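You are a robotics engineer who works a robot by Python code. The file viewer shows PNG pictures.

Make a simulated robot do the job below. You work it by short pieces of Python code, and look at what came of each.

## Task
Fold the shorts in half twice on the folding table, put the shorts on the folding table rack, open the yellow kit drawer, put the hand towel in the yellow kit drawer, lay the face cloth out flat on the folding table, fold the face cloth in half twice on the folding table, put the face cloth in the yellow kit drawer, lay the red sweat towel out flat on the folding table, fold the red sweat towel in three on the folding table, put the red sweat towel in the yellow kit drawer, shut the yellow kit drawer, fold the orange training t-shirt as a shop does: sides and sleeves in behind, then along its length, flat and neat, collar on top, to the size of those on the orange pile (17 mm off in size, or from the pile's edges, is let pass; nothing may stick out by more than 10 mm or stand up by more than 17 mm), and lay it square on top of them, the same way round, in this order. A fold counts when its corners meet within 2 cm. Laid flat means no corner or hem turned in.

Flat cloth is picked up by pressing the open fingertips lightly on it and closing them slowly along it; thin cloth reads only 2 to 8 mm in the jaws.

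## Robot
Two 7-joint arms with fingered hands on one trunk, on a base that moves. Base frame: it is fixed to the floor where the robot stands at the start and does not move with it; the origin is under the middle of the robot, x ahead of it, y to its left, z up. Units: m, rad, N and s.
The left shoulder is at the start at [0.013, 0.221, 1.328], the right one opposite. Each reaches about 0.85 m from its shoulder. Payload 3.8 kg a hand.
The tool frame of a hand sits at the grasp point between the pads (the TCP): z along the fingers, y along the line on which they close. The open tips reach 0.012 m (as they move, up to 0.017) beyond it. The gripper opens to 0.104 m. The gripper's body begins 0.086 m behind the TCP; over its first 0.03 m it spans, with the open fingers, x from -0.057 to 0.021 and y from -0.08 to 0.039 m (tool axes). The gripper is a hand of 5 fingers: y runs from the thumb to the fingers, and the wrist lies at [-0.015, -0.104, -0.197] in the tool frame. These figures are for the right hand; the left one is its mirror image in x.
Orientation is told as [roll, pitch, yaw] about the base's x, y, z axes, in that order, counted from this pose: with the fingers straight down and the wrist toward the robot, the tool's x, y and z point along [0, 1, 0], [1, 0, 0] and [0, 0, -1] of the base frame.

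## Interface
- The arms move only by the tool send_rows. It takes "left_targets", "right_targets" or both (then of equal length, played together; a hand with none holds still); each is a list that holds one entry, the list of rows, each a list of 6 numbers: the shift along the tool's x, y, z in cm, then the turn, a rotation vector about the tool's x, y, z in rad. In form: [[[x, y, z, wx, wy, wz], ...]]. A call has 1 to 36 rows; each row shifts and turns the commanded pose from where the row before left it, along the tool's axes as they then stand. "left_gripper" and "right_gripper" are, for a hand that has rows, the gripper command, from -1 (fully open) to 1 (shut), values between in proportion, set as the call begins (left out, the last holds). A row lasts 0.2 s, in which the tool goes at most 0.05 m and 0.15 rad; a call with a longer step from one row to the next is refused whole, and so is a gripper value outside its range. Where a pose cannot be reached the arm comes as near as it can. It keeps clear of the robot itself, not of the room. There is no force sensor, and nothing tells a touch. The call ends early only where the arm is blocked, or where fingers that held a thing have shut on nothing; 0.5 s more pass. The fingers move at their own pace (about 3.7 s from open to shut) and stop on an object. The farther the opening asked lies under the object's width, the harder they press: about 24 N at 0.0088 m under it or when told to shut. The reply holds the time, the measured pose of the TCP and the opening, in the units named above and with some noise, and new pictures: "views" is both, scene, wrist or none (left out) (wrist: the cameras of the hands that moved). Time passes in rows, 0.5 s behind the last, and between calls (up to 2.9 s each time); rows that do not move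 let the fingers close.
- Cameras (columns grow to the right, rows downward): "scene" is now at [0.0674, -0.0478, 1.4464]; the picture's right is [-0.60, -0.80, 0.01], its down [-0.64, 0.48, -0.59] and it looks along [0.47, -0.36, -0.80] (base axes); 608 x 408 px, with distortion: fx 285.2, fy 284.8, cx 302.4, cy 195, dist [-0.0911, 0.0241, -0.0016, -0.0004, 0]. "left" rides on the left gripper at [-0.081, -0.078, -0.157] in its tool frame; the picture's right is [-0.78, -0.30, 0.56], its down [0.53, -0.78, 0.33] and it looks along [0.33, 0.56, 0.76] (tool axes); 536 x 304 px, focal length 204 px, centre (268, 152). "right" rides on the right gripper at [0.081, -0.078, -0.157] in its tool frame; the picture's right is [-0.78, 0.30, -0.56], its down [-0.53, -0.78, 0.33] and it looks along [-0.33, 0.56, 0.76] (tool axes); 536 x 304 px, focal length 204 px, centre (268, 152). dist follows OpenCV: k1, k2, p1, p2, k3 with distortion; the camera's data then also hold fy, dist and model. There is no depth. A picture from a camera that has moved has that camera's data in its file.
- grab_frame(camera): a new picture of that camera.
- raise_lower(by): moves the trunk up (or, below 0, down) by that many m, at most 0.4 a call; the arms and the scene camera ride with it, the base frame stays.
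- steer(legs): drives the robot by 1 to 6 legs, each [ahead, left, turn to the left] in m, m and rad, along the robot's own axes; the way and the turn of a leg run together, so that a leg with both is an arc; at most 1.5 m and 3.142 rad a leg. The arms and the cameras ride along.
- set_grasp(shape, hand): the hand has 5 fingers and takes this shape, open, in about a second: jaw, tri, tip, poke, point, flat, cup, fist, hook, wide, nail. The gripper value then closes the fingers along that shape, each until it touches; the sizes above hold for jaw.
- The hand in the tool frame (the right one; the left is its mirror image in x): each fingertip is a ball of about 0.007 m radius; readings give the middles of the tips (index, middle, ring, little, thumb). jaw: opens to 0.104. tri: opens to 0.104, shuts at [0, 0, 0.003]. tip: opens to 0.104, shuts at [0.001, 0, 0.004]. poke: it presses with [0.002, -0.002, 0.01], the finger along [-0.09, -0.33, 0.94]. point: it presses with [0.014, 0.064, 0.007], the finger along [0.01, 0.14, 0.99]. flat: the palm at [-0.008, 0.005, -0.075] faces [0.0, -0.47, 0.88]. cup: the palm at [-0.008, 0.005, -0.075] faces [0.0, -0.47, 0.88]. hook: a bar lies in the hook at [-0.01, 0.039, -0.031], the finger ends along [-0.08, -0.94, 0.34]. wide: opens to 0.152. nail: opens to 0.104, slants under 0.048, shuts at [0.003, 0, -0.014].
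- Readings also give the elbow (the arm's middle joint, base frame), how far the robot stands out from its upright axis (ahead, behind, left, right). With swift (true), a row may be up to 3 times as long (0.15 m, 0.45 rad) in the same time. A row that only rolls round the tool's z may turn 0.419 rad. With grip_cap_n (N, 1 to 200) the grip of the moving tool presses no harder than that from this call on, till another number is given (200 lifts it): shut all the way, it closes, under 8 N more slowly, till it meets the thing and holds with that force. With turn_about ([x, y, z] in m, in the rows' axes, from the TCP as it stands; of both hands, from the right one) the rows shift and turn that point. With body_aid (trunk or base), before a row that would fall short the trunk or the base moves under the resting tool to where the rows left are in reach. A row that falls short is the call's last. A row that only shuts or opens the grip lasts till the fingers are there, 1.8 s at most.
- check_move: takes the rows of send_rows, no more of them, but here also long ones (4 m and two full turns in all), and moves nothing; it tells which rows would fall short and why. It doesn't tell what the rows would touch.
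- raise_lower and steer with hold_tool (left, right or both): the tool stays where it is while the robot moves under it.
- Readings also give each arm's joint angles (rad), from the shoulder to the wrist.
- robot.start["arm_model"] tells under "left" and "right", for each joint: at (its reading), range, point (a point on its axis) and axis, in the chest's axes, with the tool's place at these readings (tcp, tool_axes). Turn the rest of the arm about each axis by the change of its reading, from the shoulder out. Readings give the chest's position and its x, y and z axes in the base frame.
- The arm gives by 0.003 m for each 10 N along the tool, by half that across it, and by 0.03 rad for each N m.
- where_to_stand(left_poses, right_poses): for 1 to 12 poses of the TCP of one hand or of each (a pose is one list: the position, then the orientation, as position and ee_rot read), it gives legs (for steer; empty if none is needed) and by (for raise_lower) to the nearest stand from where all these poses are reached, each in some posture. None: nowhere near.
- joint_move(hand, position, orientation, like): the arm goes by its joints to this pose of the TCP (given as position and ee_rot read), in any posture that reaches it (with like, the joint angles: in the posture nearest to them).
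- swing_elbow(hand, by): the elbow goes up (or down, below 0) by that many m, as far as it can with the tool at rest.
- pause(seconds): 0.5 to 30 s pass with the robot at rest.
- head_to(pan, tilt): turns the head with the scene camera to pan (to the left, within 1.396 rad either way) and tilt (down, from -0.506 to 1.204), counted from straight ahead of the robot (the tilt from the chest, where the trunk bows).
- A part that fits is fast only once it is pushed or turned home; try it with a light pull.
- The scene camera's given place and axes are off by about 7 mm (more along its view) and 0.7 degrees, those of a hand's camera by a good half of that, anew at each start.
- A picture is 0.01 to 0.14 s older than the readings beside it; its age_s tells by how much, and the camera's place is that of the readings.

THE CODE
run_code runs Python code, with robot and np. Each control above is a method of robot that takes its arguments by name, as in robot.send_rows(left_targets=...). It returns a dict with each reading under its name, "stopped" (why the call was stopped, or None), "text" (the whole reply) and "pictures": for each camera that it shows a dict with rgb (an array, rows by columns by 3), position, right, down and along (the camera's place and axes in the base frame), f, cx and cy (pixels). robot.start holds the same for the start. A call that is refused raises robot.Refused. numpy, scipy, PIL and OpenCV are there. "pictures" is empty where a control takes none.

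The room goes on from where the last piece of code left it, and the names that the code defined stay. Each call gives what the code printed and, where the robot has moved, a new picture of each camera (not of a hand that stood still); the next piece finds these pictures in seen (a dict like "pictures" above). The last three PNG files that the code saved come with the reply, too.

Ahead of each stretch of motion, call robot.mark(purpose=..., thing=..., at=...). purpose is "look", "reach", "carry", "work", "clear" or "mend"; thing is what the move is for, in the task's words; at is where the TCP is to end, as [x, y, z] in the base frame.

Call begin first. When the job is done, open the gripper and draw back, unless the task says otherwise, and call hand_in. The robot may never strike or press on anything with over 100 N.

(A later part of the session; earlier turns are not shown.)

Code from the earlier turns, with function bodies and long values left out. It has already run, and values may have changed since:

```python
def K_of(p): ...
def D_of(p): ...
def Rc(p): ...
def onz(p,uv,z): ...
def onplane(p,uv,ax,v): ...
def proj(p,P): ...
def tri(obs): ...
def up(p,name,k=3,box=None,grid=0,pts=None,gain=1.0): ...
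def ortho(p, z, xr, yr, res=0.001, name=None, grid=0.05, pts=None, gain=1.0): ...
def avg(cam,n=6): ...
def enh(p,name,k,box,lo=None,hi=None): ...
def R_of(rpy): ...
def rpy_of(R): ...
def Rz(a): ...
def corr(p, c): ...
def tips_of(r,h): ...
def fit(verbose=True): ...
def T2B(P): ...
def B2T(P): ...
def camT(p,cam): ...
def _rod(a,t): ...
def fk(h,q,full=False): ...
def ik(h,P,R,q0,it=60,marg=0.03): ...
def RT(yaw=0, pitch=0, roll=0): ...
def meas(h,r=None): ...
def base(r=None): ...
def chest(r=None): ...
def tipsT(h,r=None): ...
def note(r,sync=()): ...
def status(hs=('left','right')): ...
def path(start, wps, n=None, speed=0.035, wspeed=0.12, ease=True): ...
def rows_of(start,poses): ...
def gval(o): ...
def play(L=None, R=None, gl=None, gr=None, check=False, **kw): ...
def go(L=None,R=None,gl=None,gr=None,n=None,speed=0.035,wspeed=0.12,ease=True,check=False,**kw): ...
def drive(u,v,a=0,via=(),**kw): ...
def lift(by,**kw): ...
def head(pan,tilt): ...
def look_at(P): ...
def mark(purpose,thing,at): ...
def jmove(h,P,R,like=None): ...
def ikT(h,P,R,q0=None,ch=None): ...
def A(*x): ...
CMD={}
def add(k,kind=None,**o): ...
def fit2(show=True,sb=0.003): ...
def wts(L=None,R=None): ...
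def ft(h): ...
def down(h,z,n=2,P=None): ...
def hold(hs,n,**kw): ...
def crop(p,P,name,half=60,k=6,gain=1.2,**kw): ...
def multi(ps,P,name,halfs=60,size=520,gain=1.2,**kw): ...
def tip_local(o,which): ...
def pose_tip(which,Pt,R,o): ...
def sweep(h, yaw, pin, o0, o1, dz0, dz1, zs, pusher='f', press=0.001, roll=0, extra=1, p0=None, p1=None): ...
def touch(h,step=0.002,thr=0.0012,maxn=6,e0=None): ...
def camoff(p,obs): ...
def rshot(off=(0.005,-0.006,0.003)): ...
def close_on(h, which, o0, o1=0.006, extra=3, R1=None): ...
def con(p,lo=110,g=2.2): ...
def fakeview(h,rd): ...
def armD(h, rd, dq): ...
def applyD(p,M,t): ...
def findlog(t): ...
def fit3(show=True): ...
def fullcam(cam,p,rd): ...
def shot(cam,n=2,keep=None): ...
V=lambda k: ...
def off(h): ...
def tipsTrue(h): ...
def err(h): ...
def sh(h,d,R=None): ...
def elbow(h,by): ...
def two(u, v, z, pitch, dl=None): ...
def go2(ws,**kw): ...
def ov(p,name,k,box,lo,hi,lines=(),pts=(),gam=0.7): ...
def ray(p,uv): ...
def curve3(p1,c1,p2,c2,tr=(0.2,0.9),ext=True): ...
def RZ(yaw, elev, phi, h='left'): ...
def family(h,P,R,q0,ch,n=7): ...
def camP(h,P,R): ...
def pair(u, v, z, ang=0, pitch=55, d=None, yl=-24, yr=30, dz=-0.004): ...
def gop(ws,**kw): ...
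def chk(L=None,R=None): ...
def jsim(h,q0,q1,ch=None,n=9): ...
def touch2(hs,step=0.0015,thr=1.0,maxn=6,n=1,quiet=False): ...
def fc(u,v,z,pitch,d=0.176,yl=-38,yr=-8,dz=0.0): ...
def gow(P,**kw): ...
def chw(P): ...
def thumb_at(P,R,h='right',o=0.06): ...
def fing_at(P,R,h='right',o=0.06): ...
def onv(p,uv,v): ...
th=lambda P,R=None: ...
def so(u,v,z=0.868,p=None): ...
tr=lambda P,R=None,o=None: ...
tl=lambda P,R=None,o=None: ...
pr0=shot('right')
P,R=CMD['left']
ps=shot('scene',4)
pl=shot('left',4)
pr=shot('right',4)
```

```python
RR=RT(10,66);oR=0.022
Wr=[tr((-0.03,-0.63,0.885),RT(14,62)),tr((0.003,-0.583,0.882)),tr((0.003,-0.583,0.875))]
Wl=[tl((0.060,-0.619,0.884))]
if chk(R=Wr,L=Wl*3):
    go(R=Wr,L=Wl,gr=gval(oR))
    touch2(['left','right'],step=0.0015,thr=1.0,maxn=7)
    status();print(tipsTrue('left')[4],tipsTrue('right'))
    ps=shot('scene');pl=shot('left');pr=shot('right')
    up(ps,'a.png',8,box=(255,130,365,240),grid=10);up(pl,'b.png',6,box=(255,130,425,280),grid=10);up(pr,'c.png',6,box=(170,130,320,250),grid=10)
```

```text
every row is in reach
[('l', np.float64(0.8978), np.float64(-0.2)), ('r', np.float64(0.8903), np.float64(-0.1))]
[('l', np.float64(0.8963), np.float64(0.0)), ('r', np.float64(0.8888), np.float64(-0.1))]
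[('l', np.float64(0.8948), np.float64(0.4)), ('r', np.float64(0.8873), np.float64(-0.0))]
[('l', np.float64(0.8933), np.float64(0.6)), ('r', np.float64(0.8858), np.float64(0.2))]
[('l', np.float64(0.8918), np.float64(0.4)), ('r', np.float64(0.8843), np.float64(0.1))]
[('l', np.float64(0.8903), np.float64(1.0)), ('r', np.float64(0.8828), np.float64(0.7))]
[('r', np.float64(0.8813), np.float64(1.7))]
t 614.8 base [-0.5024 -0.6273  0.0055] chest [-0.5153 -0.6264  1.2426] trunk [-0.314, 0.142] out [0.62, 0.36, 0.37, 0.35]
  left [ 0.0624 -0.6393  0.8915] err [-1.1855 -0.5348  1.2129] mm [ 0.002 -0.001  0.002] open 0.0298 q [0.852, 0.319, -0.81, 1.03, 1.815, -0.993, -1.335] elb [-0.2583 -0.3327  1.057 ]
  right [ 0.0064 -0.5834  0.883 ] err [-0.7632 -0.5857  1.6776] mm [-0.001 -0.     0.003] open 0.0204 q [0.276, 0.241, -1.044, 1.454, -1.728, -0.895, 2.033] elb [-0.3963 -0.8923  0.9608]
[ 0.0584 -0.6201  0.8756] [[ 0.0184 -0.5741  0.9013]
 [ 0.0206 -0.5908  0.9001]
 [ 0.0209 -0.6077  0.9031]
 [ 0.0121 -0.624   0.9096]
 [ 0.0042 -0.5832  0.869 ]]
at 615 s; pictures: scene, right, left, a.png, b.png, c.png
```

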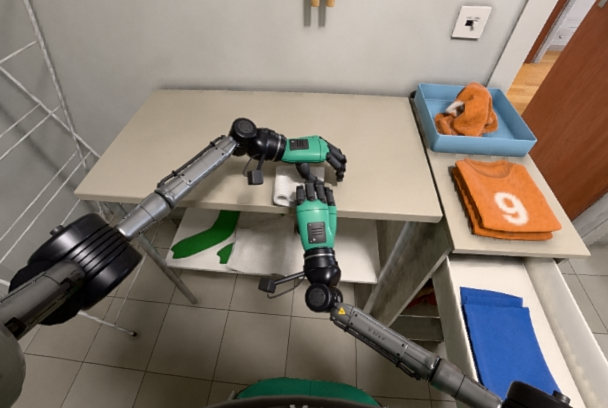

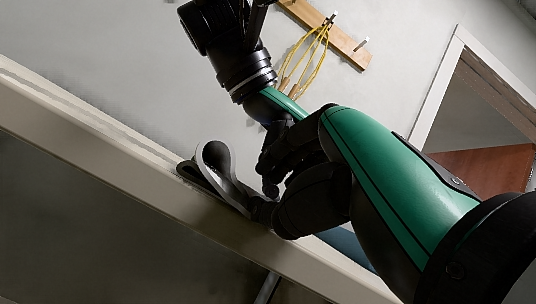

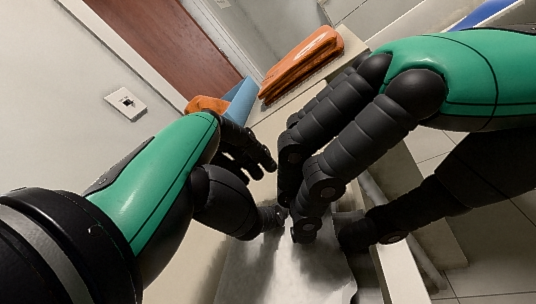

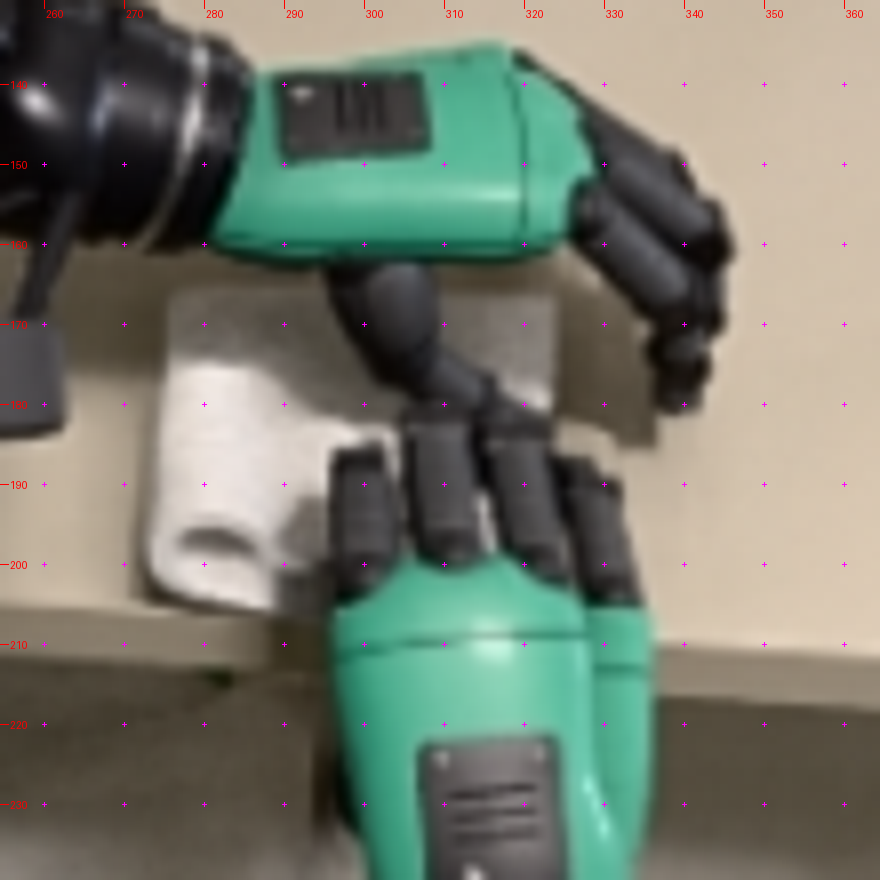

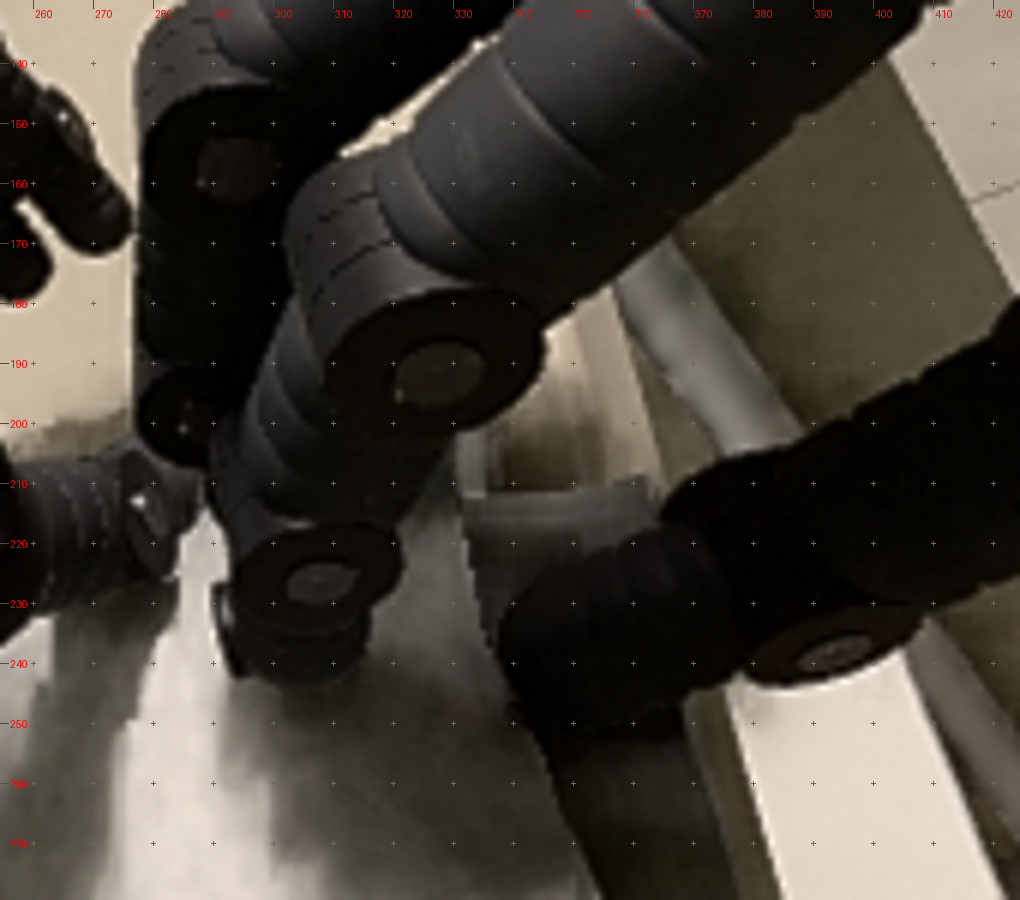

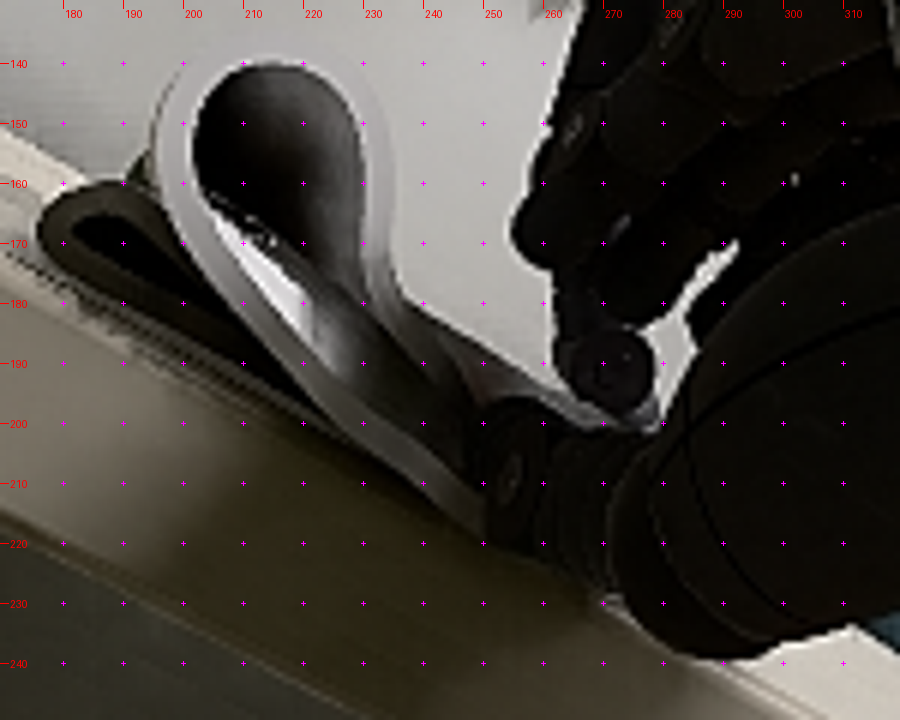

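```python
P,R=CMD['right']
go(R=[(P+A(0,-0.022,0),R)],n=5)
pl0=shot('left');print(err('right'),err('left'))
P,R=CMD['right']
go(R=[(P+A(-0.002,0,0.008),R),(P+A(-0.05,-0.03,0.012),R)],n=5)
ps=shot('scene',4);pl=shot('left',4);pr=shot('right',4)
up(pl0,'a.png',8,box=(290,160,410,280),grid=10,gain=1.6);up(pl,'b.png',8,box=(290,160,410,280),grid=10);up(pr,'c.png',8,box=(150,120,290,230),grid=10)
```

```text
[-0.9  2.   2.7] [-1.2 -0.2  1.1]
at 618 s; pictures: scene, right, a.png, b.png, c.png
```

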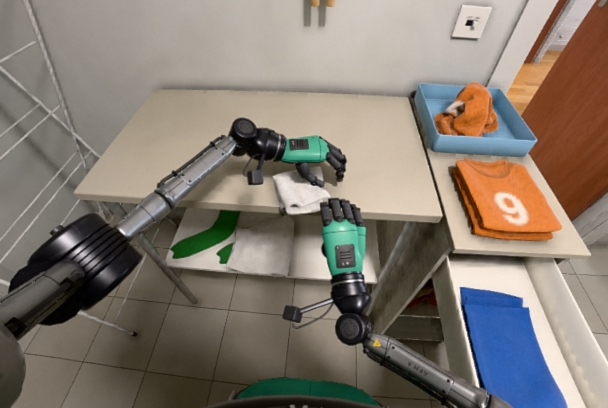

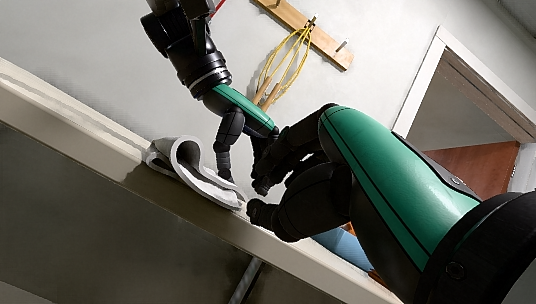

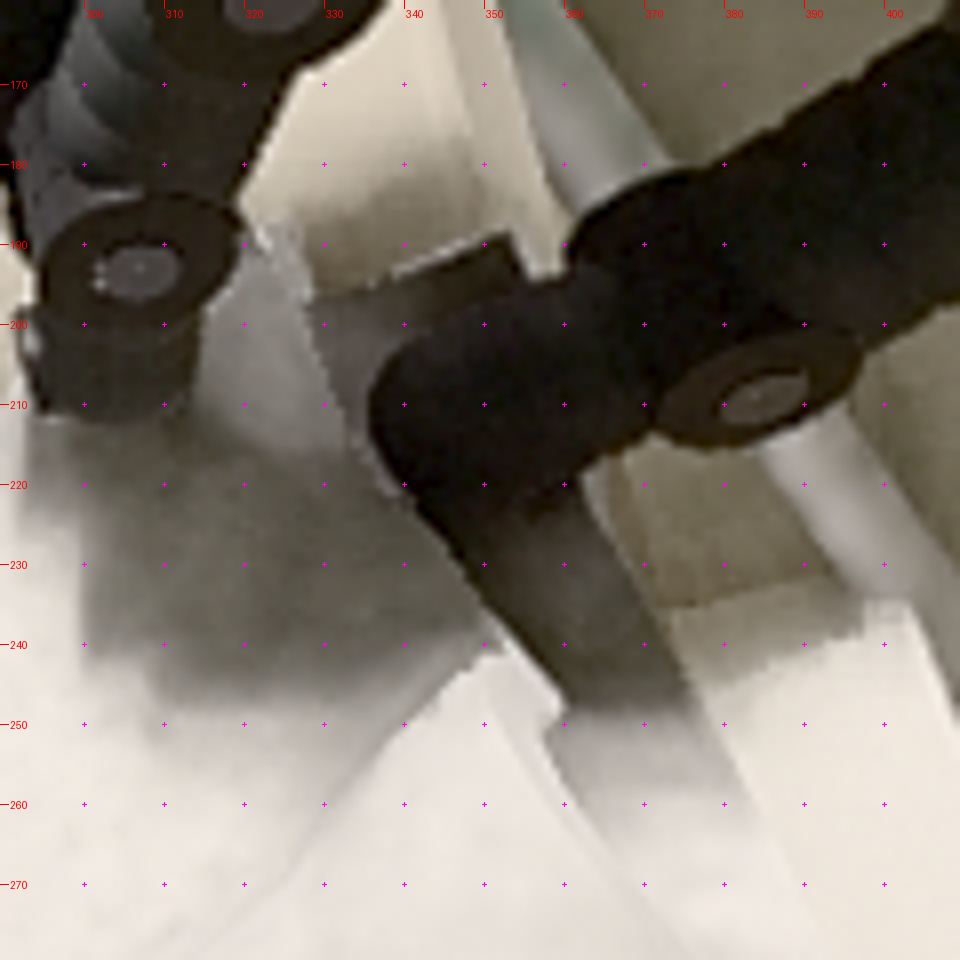

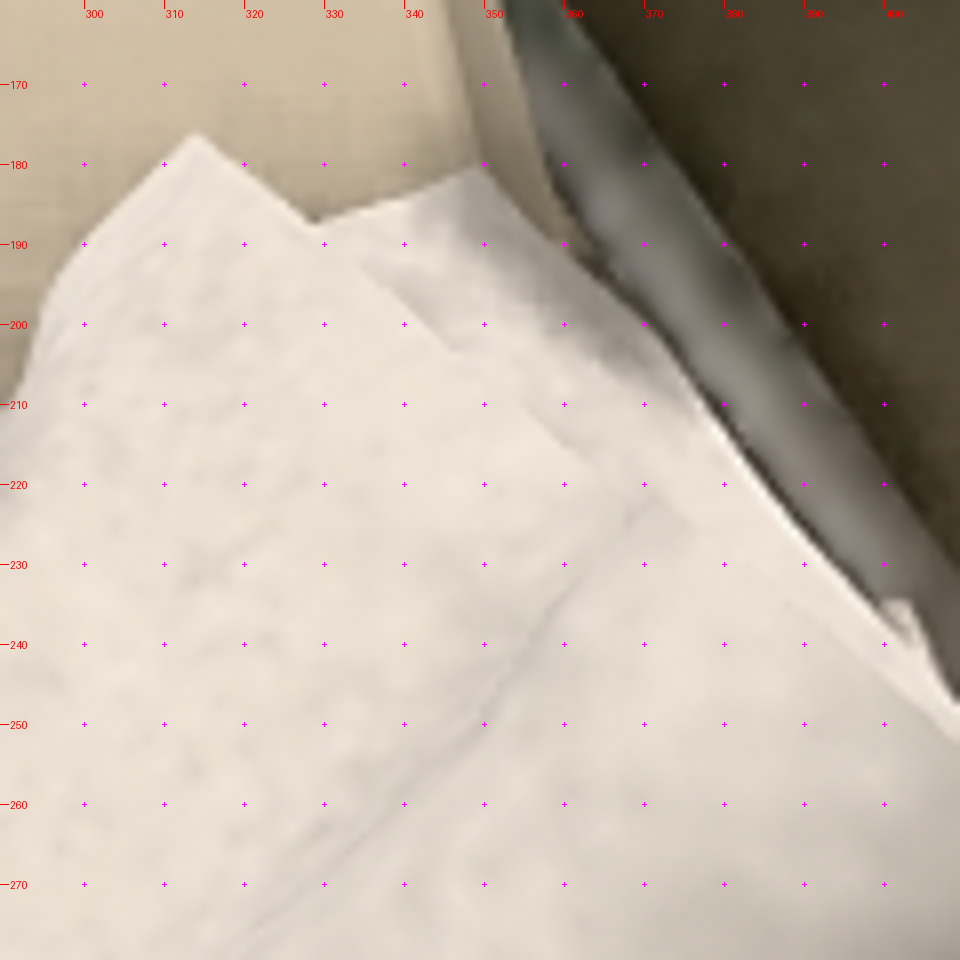

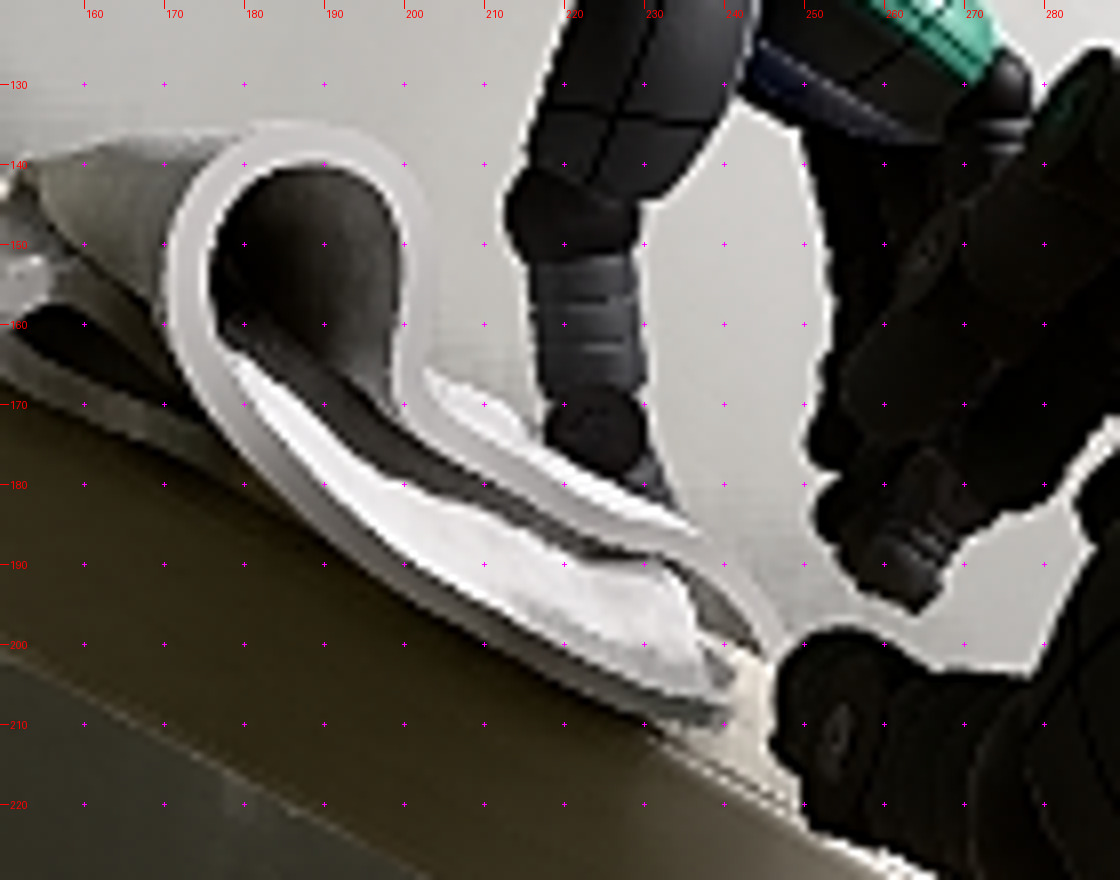

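```python
up(ps,'a.png',13,box=(265,160,345,225),grid=5)
ortho(ps,0.868,(-0.05,0.15),(-0.68,-0.48),0.00025,'b.png',0.02)
ortho(pl,0.872,(-0.05,0.15),(-0.68,-0.48),0.00025,'c.png',0.02)
print('c3',tri([(pl,(350,180)),(pr,(240,208))]))
print('c4',tri([(pl,(314,176)),(pr,(247,199))]))
```

```text
c3 (array([-0.0027, -0.6334,  0.8655]), [array([-0.1, -0.4]), array([-0.3,  0.1])])
c4 (array([ 0.0232, -0.6409,  0.8765]), [array([0.2, 0.6]), array([ 0.5, -0.1])])
at 618 s; pictures: a.png, b.png, c.png
```

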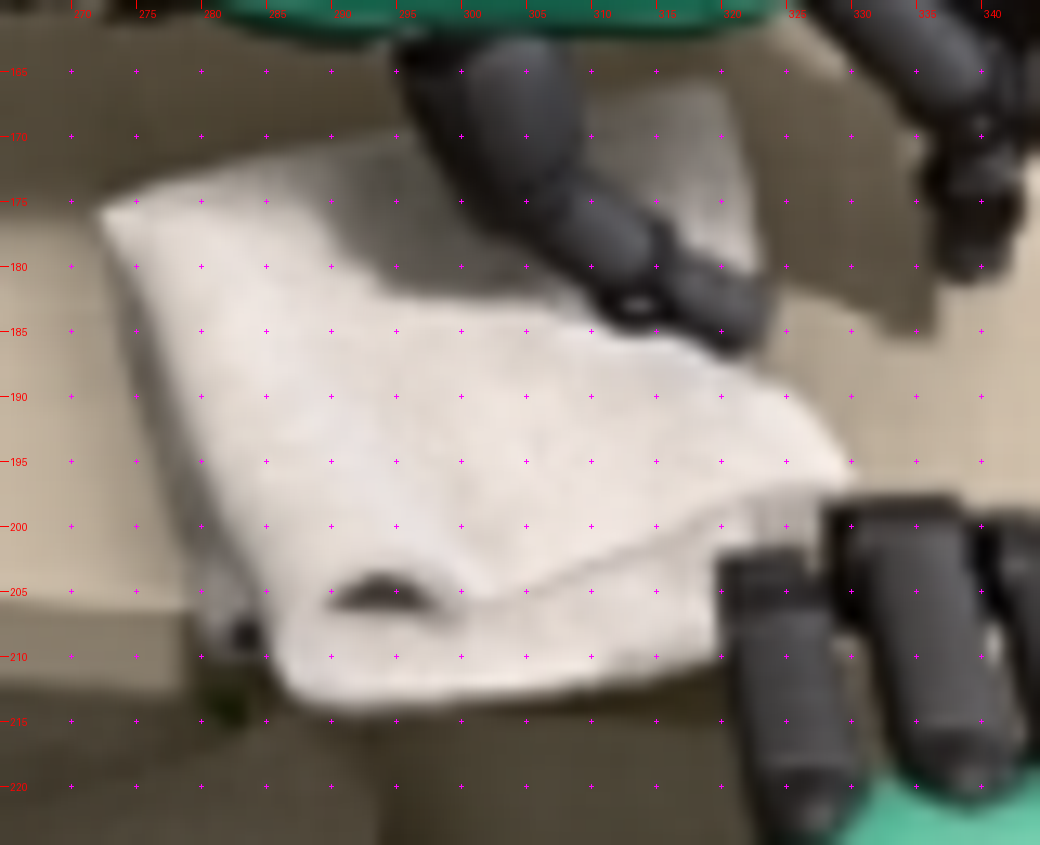

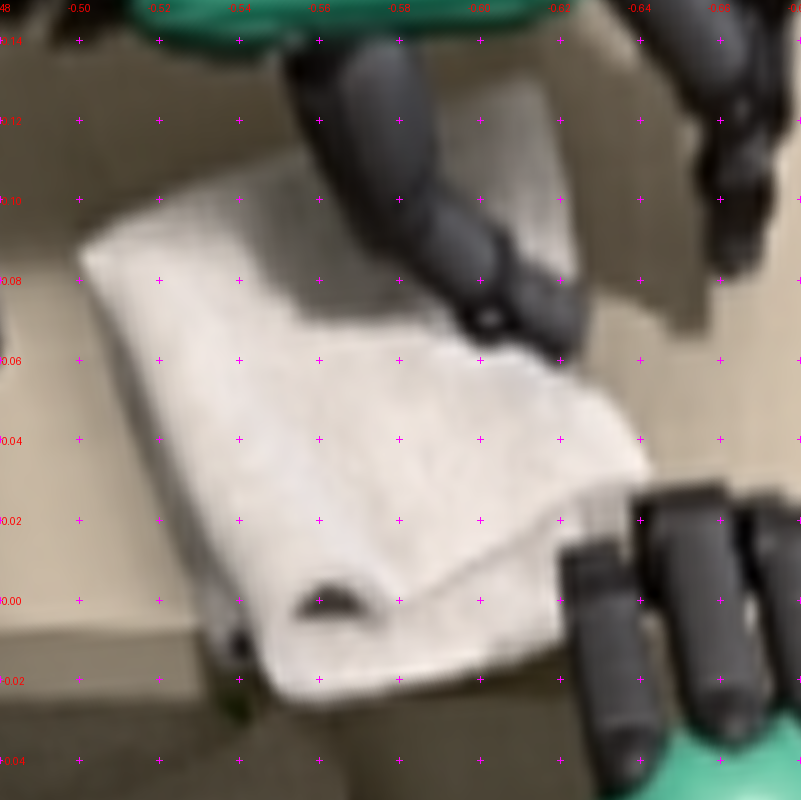

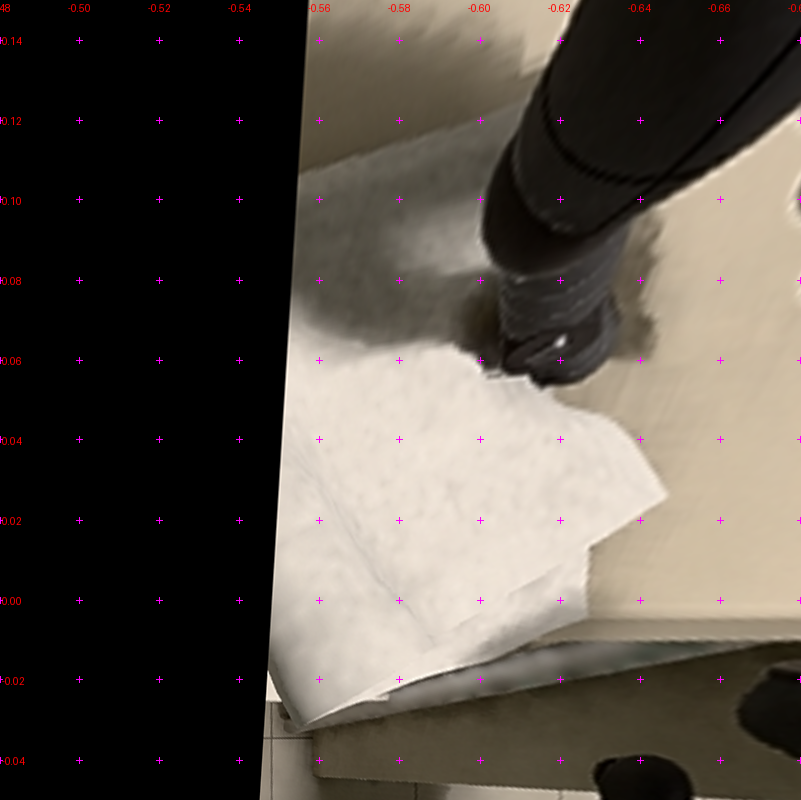

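```python
RR=RT(8,62);oR=0.045
P,R=CMD['left']
Wl=[(P+A(0,0.004,0.025),R),(A(0.07,-0.53,0.96),RT(-72,24)),(A(0.07,-0.41,0.95),RT(-62,20))]
Wr=[tr((-0.055,-0.605,0.86)),tr((-0.04,-0.592,0.846))]
if chk(L=Wl,R=Wr+[Wr[-1]]):
    mark('mend','face cloth',Wr[-1][0])
    go(L=Wl,R=Wr,gr=gval(oR))
    status();print(tipsTrue('right'))
    ps=shot('scene');pl=shot('left');pr=shot('right')
    ortho(ps,0.868,(-0.05,0.15),(-0.68,-0.48),0.00025,'a.png',0.02);up(pl,'b.png',6,box=(280,30,440,180),grid=10);up(pr,'c.png',6,box=(170,110,330,250),grid=10)
```

```text
every row is in reach
t 620.3 base [-0.5023 -0.6273  0.0055] chest [-0.5147 -0.6262  1.2423] trunk [-0.314, 0.142] out [0.63, 0.36, 0.5, 0.35]
  left [ 0.0695 -0.4097  0.9505] err [-0.488   0.3124  0.5   ] mm [-0.002 -0.001  0.001] open 0.0292 q [0.782, 0.841, -0.686, 1.351, 1.847, -1.002, -1.066] elb [-0.3195 -0.1994  1.1   ]
  right [-0.0296 -0.5915  0.8713] err [-0.3267 -0.0465 -0.6759] mm [ 0.004 -0.001  0.003] open 0.0424 q [0.171, 0.274, -1.035, 1.573, -1.672, -0.916, 1.923] elb [-0.4262 -0.9014  0.9561]
[[-0.0123 -0.5824  0.8976]
 [-0.0089 -0.599   0.8983]
 [-0.0105 -0.6151  0.8998]
 [-0.0178 -0.6322  0.9074]
 [-0.0388 -0.592   0.8455]]
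at 620 s; pictures: scene, right, left, a.png, b.png, c.png
```

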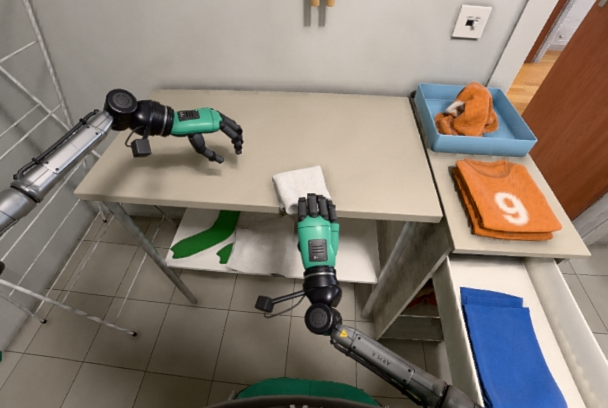

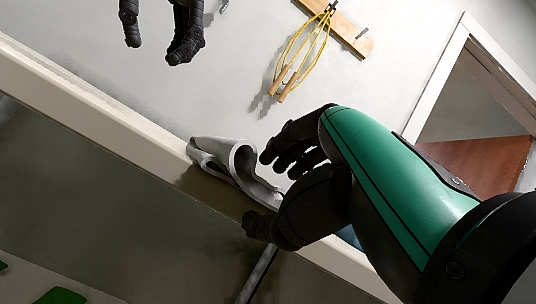

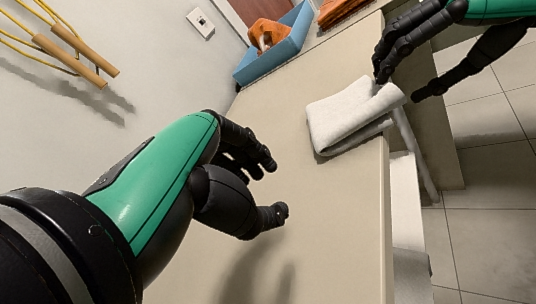

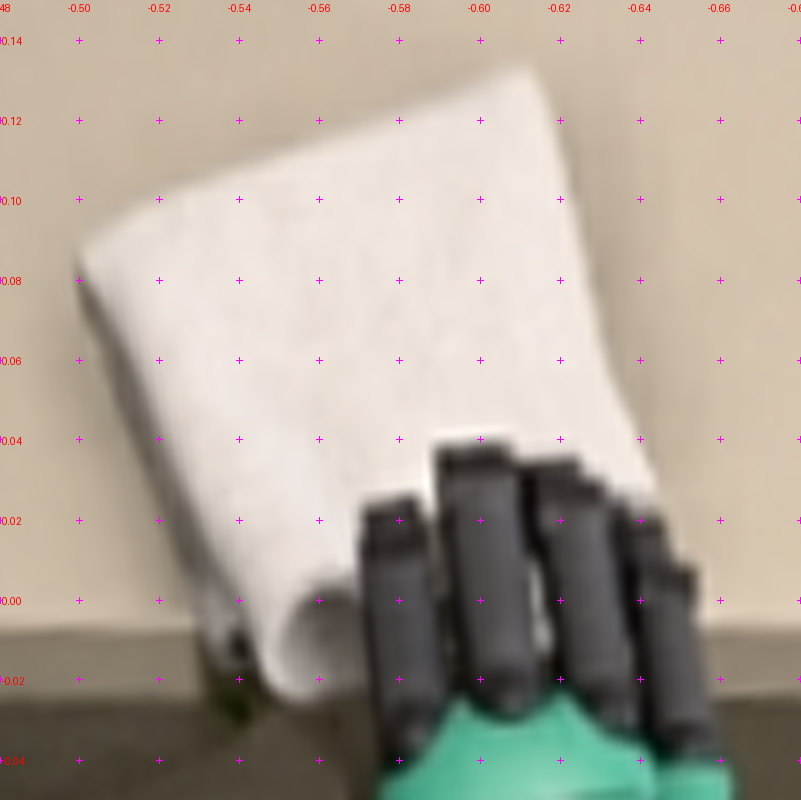

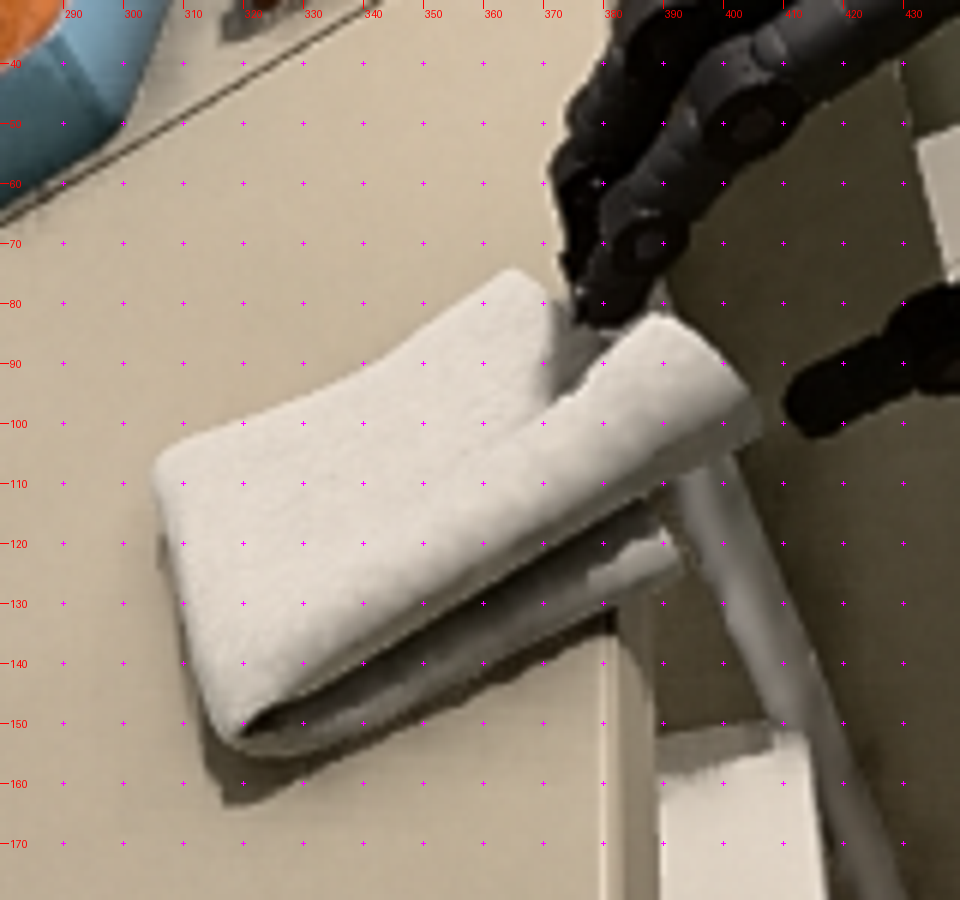

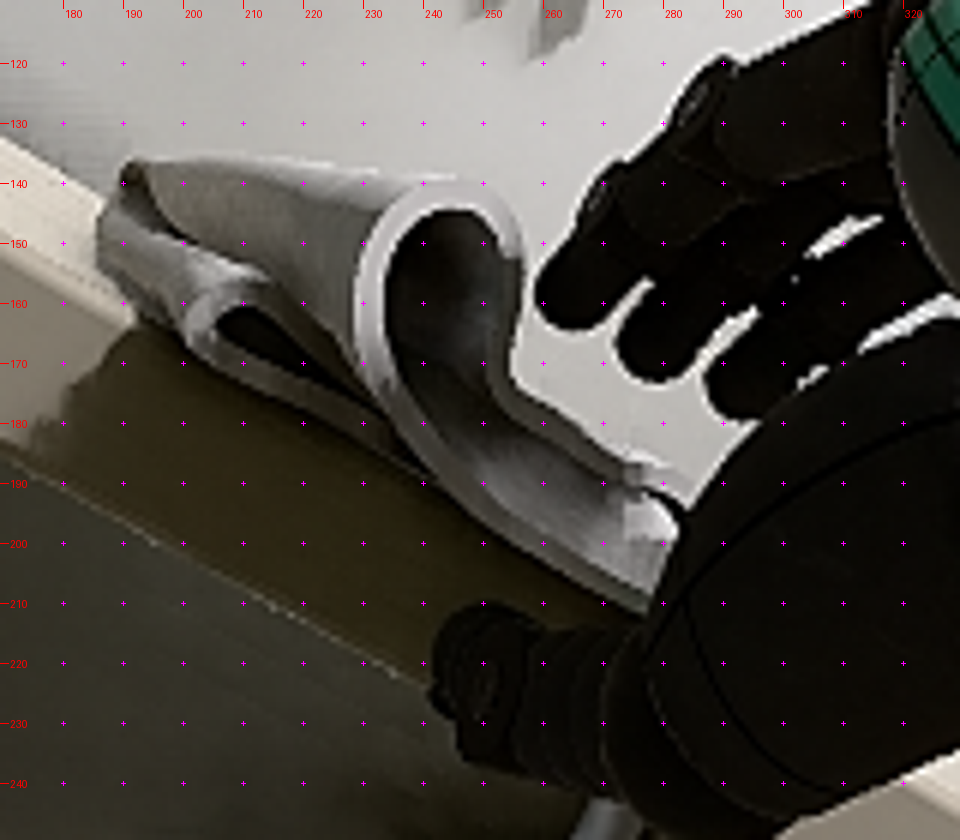

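```python
go(R=[tr((-0.025,-0.597,0.844)),tr((-0.0095,-0.597,0.846)),tr((-0.0085,-0.597,0.866)),tr((-0.005,-0.596,0.876))],n=7)
pl0=shot('left');pr0=shot('right')
P,R=CMD['right']
go(R=[(P+A(0.002,0.001,-0.008),R)],n=9,gr=1,ease=False)
status(['right']);print(tipsTrue('right'))
P,R=CMD['right']
go(R=[(P+A(0.010,0.004,0.025),R)],n=3)
status(['right'])
ps=shot('scene');pl=shot('left');pr=shot('right')
up(pr0,'a.png',6,box=(170,130,330,270),grid=10);up(pl,'b.png',6,box=(280,20,440,170),grid=10);up(pr,'c.png',6,box=(150,130,330,280),grid=10,gain=1.4)
```

```text
t 626.2 base [-0.5023 -0.6273  0.0055] chest [-0.5146 -0.6261  1.2423] trunk [-0.314, 0.142] out [0.63, 0.36, 0.5, 0.35]
  right [ 0.0072 -0.595   0.893 ] err [-0.398  -0.4974 -0.6788] mm [ 0.004 -0.001  0.003] open 0.0 q [0.23, 0.258, -0.983, 1.567, -1.602, -0.845, 1.878] elb [-0.4074 -0.8975  0.9589]
[[ 0.0144 -0.5861  0.8984]
 [ 0.0156 -0.6027  0.897 ]
 [ 0.0133 -0.6207  0.8951]
 [ 0.0042 -0.638   0.9018]
 [ 0.0074 -0.592   0.8853]]
t 627.3 base [-0.5023 -0.6272  0.0055] chest [-0.5145 -0.6261  1.2423] trunk [-0.314, 0.142] out [0.63, 0.36, 0.5, 0.35]
  right [ 0.0177 -0.5903  0.9183] err [ 0.1487  0.1809 -0.3788] mm [ 0.004 -0.001  0.003] open 0.0 q [0.243, 0.243, -0.949, 1.618, -1.536, -0.81, 1.782] elb [-0.4036 -0.8942  0.959 ]
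at 627 s; pictures: scene, right, a.png, b.png, c.png
```

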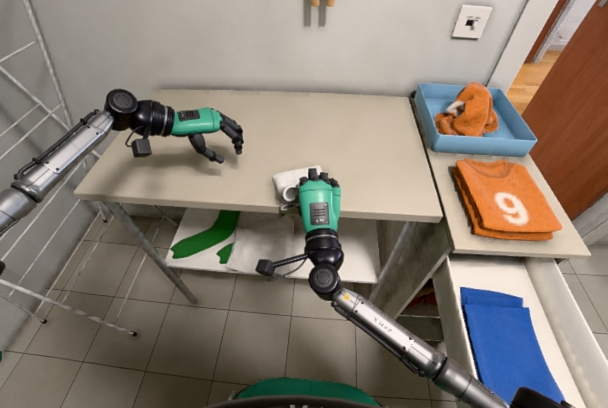

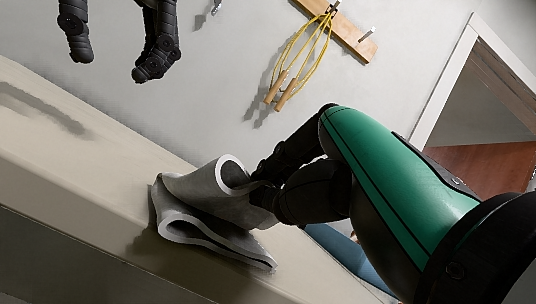

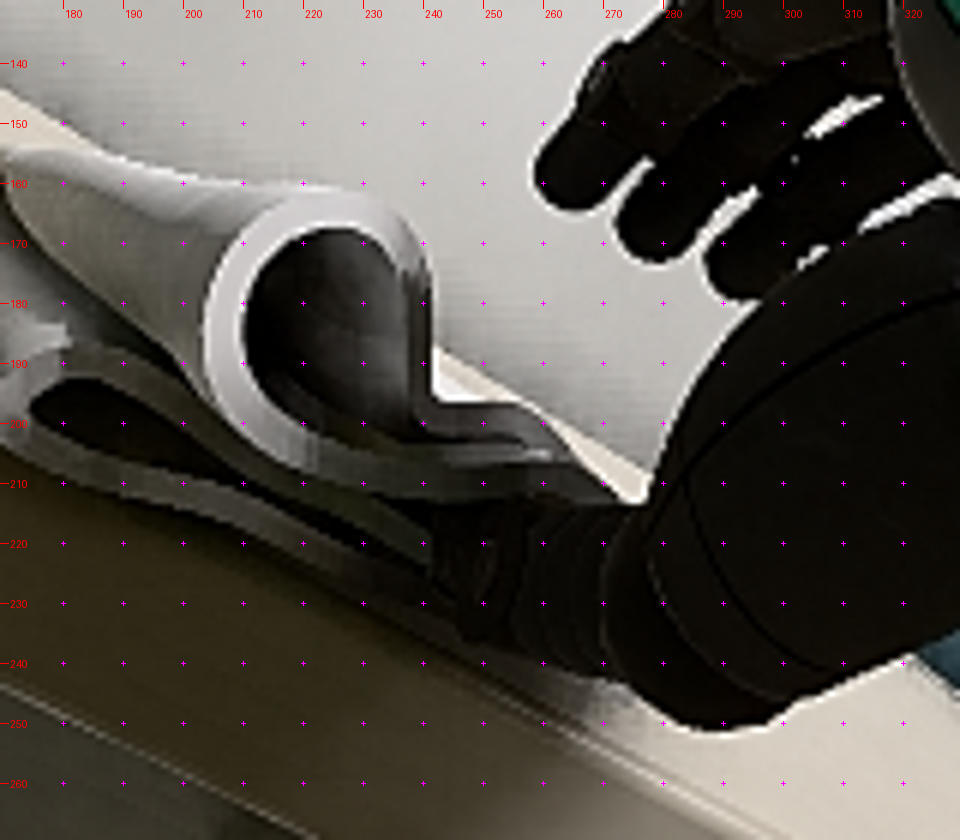

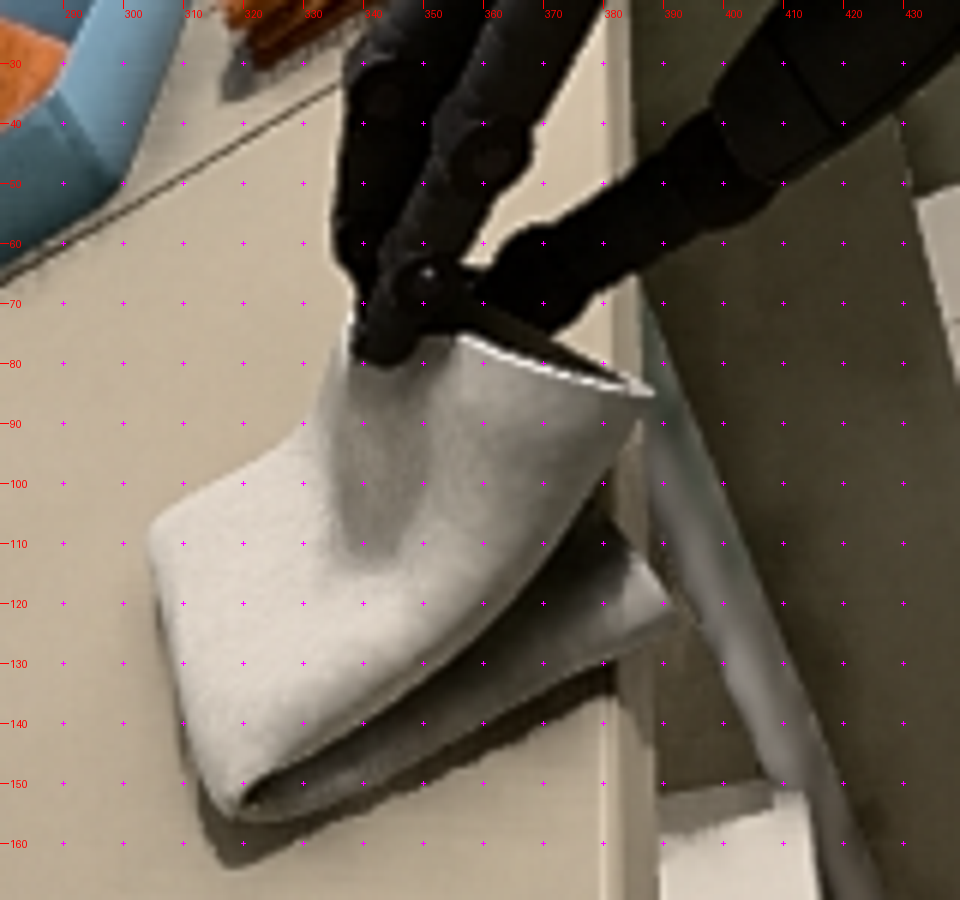

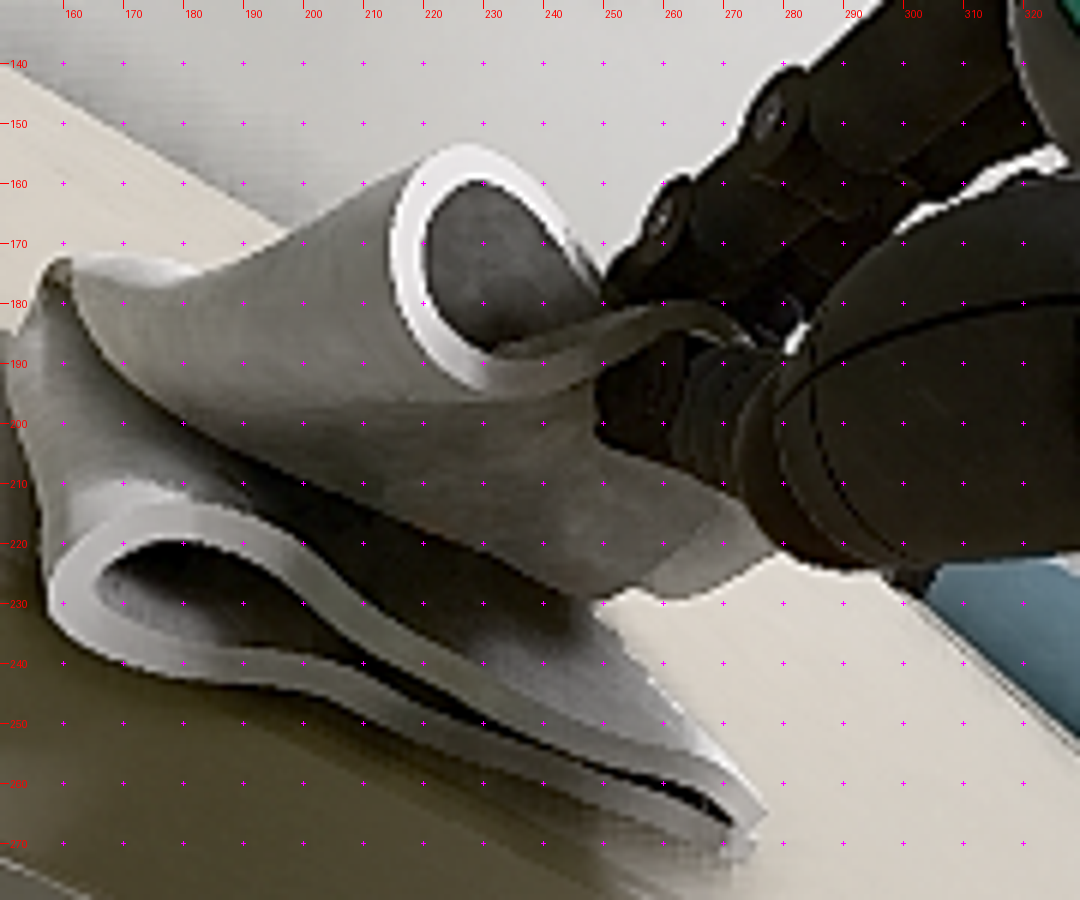

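```python
mark('mend','face cloth',A(0.197,-0.532,0.885))
go(R=[(A(0.05,-0.582,0.953),RT(14,50)),(A(0.105,-0.565,0.972),RT(20,36))],L=[(A(0.03,-0.37,0.96),RT(-62,20))])
drive(-0.37,-0.60,0,hold_tool='right')
W=[(A(0.16,-0.546,0.948),RT(20,18)),(A(0.192,-0.534,0.90),RT(20,0)),(A(0.197,-0.532,0.886),RT(20,-5))]
if chk(R=W):
    go(R=W)
status()
ps=shot('scene');pl=shot('left');pr=shot('right')
up(pl,'b.png',4,box=(260,30,536,250),grid=20);ortho(pr,0.868,(-0.05,0.27),(-0.70,-0.42),0.0004,'c.png',0.02)
```

```text
every row is in reach
t 634.9 base [-0.3704 -0.5998 -0.0125] chest [-0.3834 -0.5987  1.2425] trunk [-0.314, 0.143] out [0.62, 0.39, 0.53, 0.35]
  left [ 0.1628 -0.3476  0.9602] err [ 0.3296  0.1462 -0.4   ] mm [0. 0. 0.] open 0.0292 q [0.644, 1.007, -0.595, 1.494, 1.946, -1.002, -1.094] elb [-0.2261 -0.1405  1.1132]
  right [ 0.1966 -0.5317  0.8854] err [-0.3519  0.271  -0.6   ] mm [-0.002  0.004 -0.002] open 0.0 q [0.878, 0.0, -0.874, 1.189, 0.363, -1.257, 0.473] elb [-0.1183 -0.7981  1.0559]
at 635 s; pictures: scene, right, left, b.png, c.png
```

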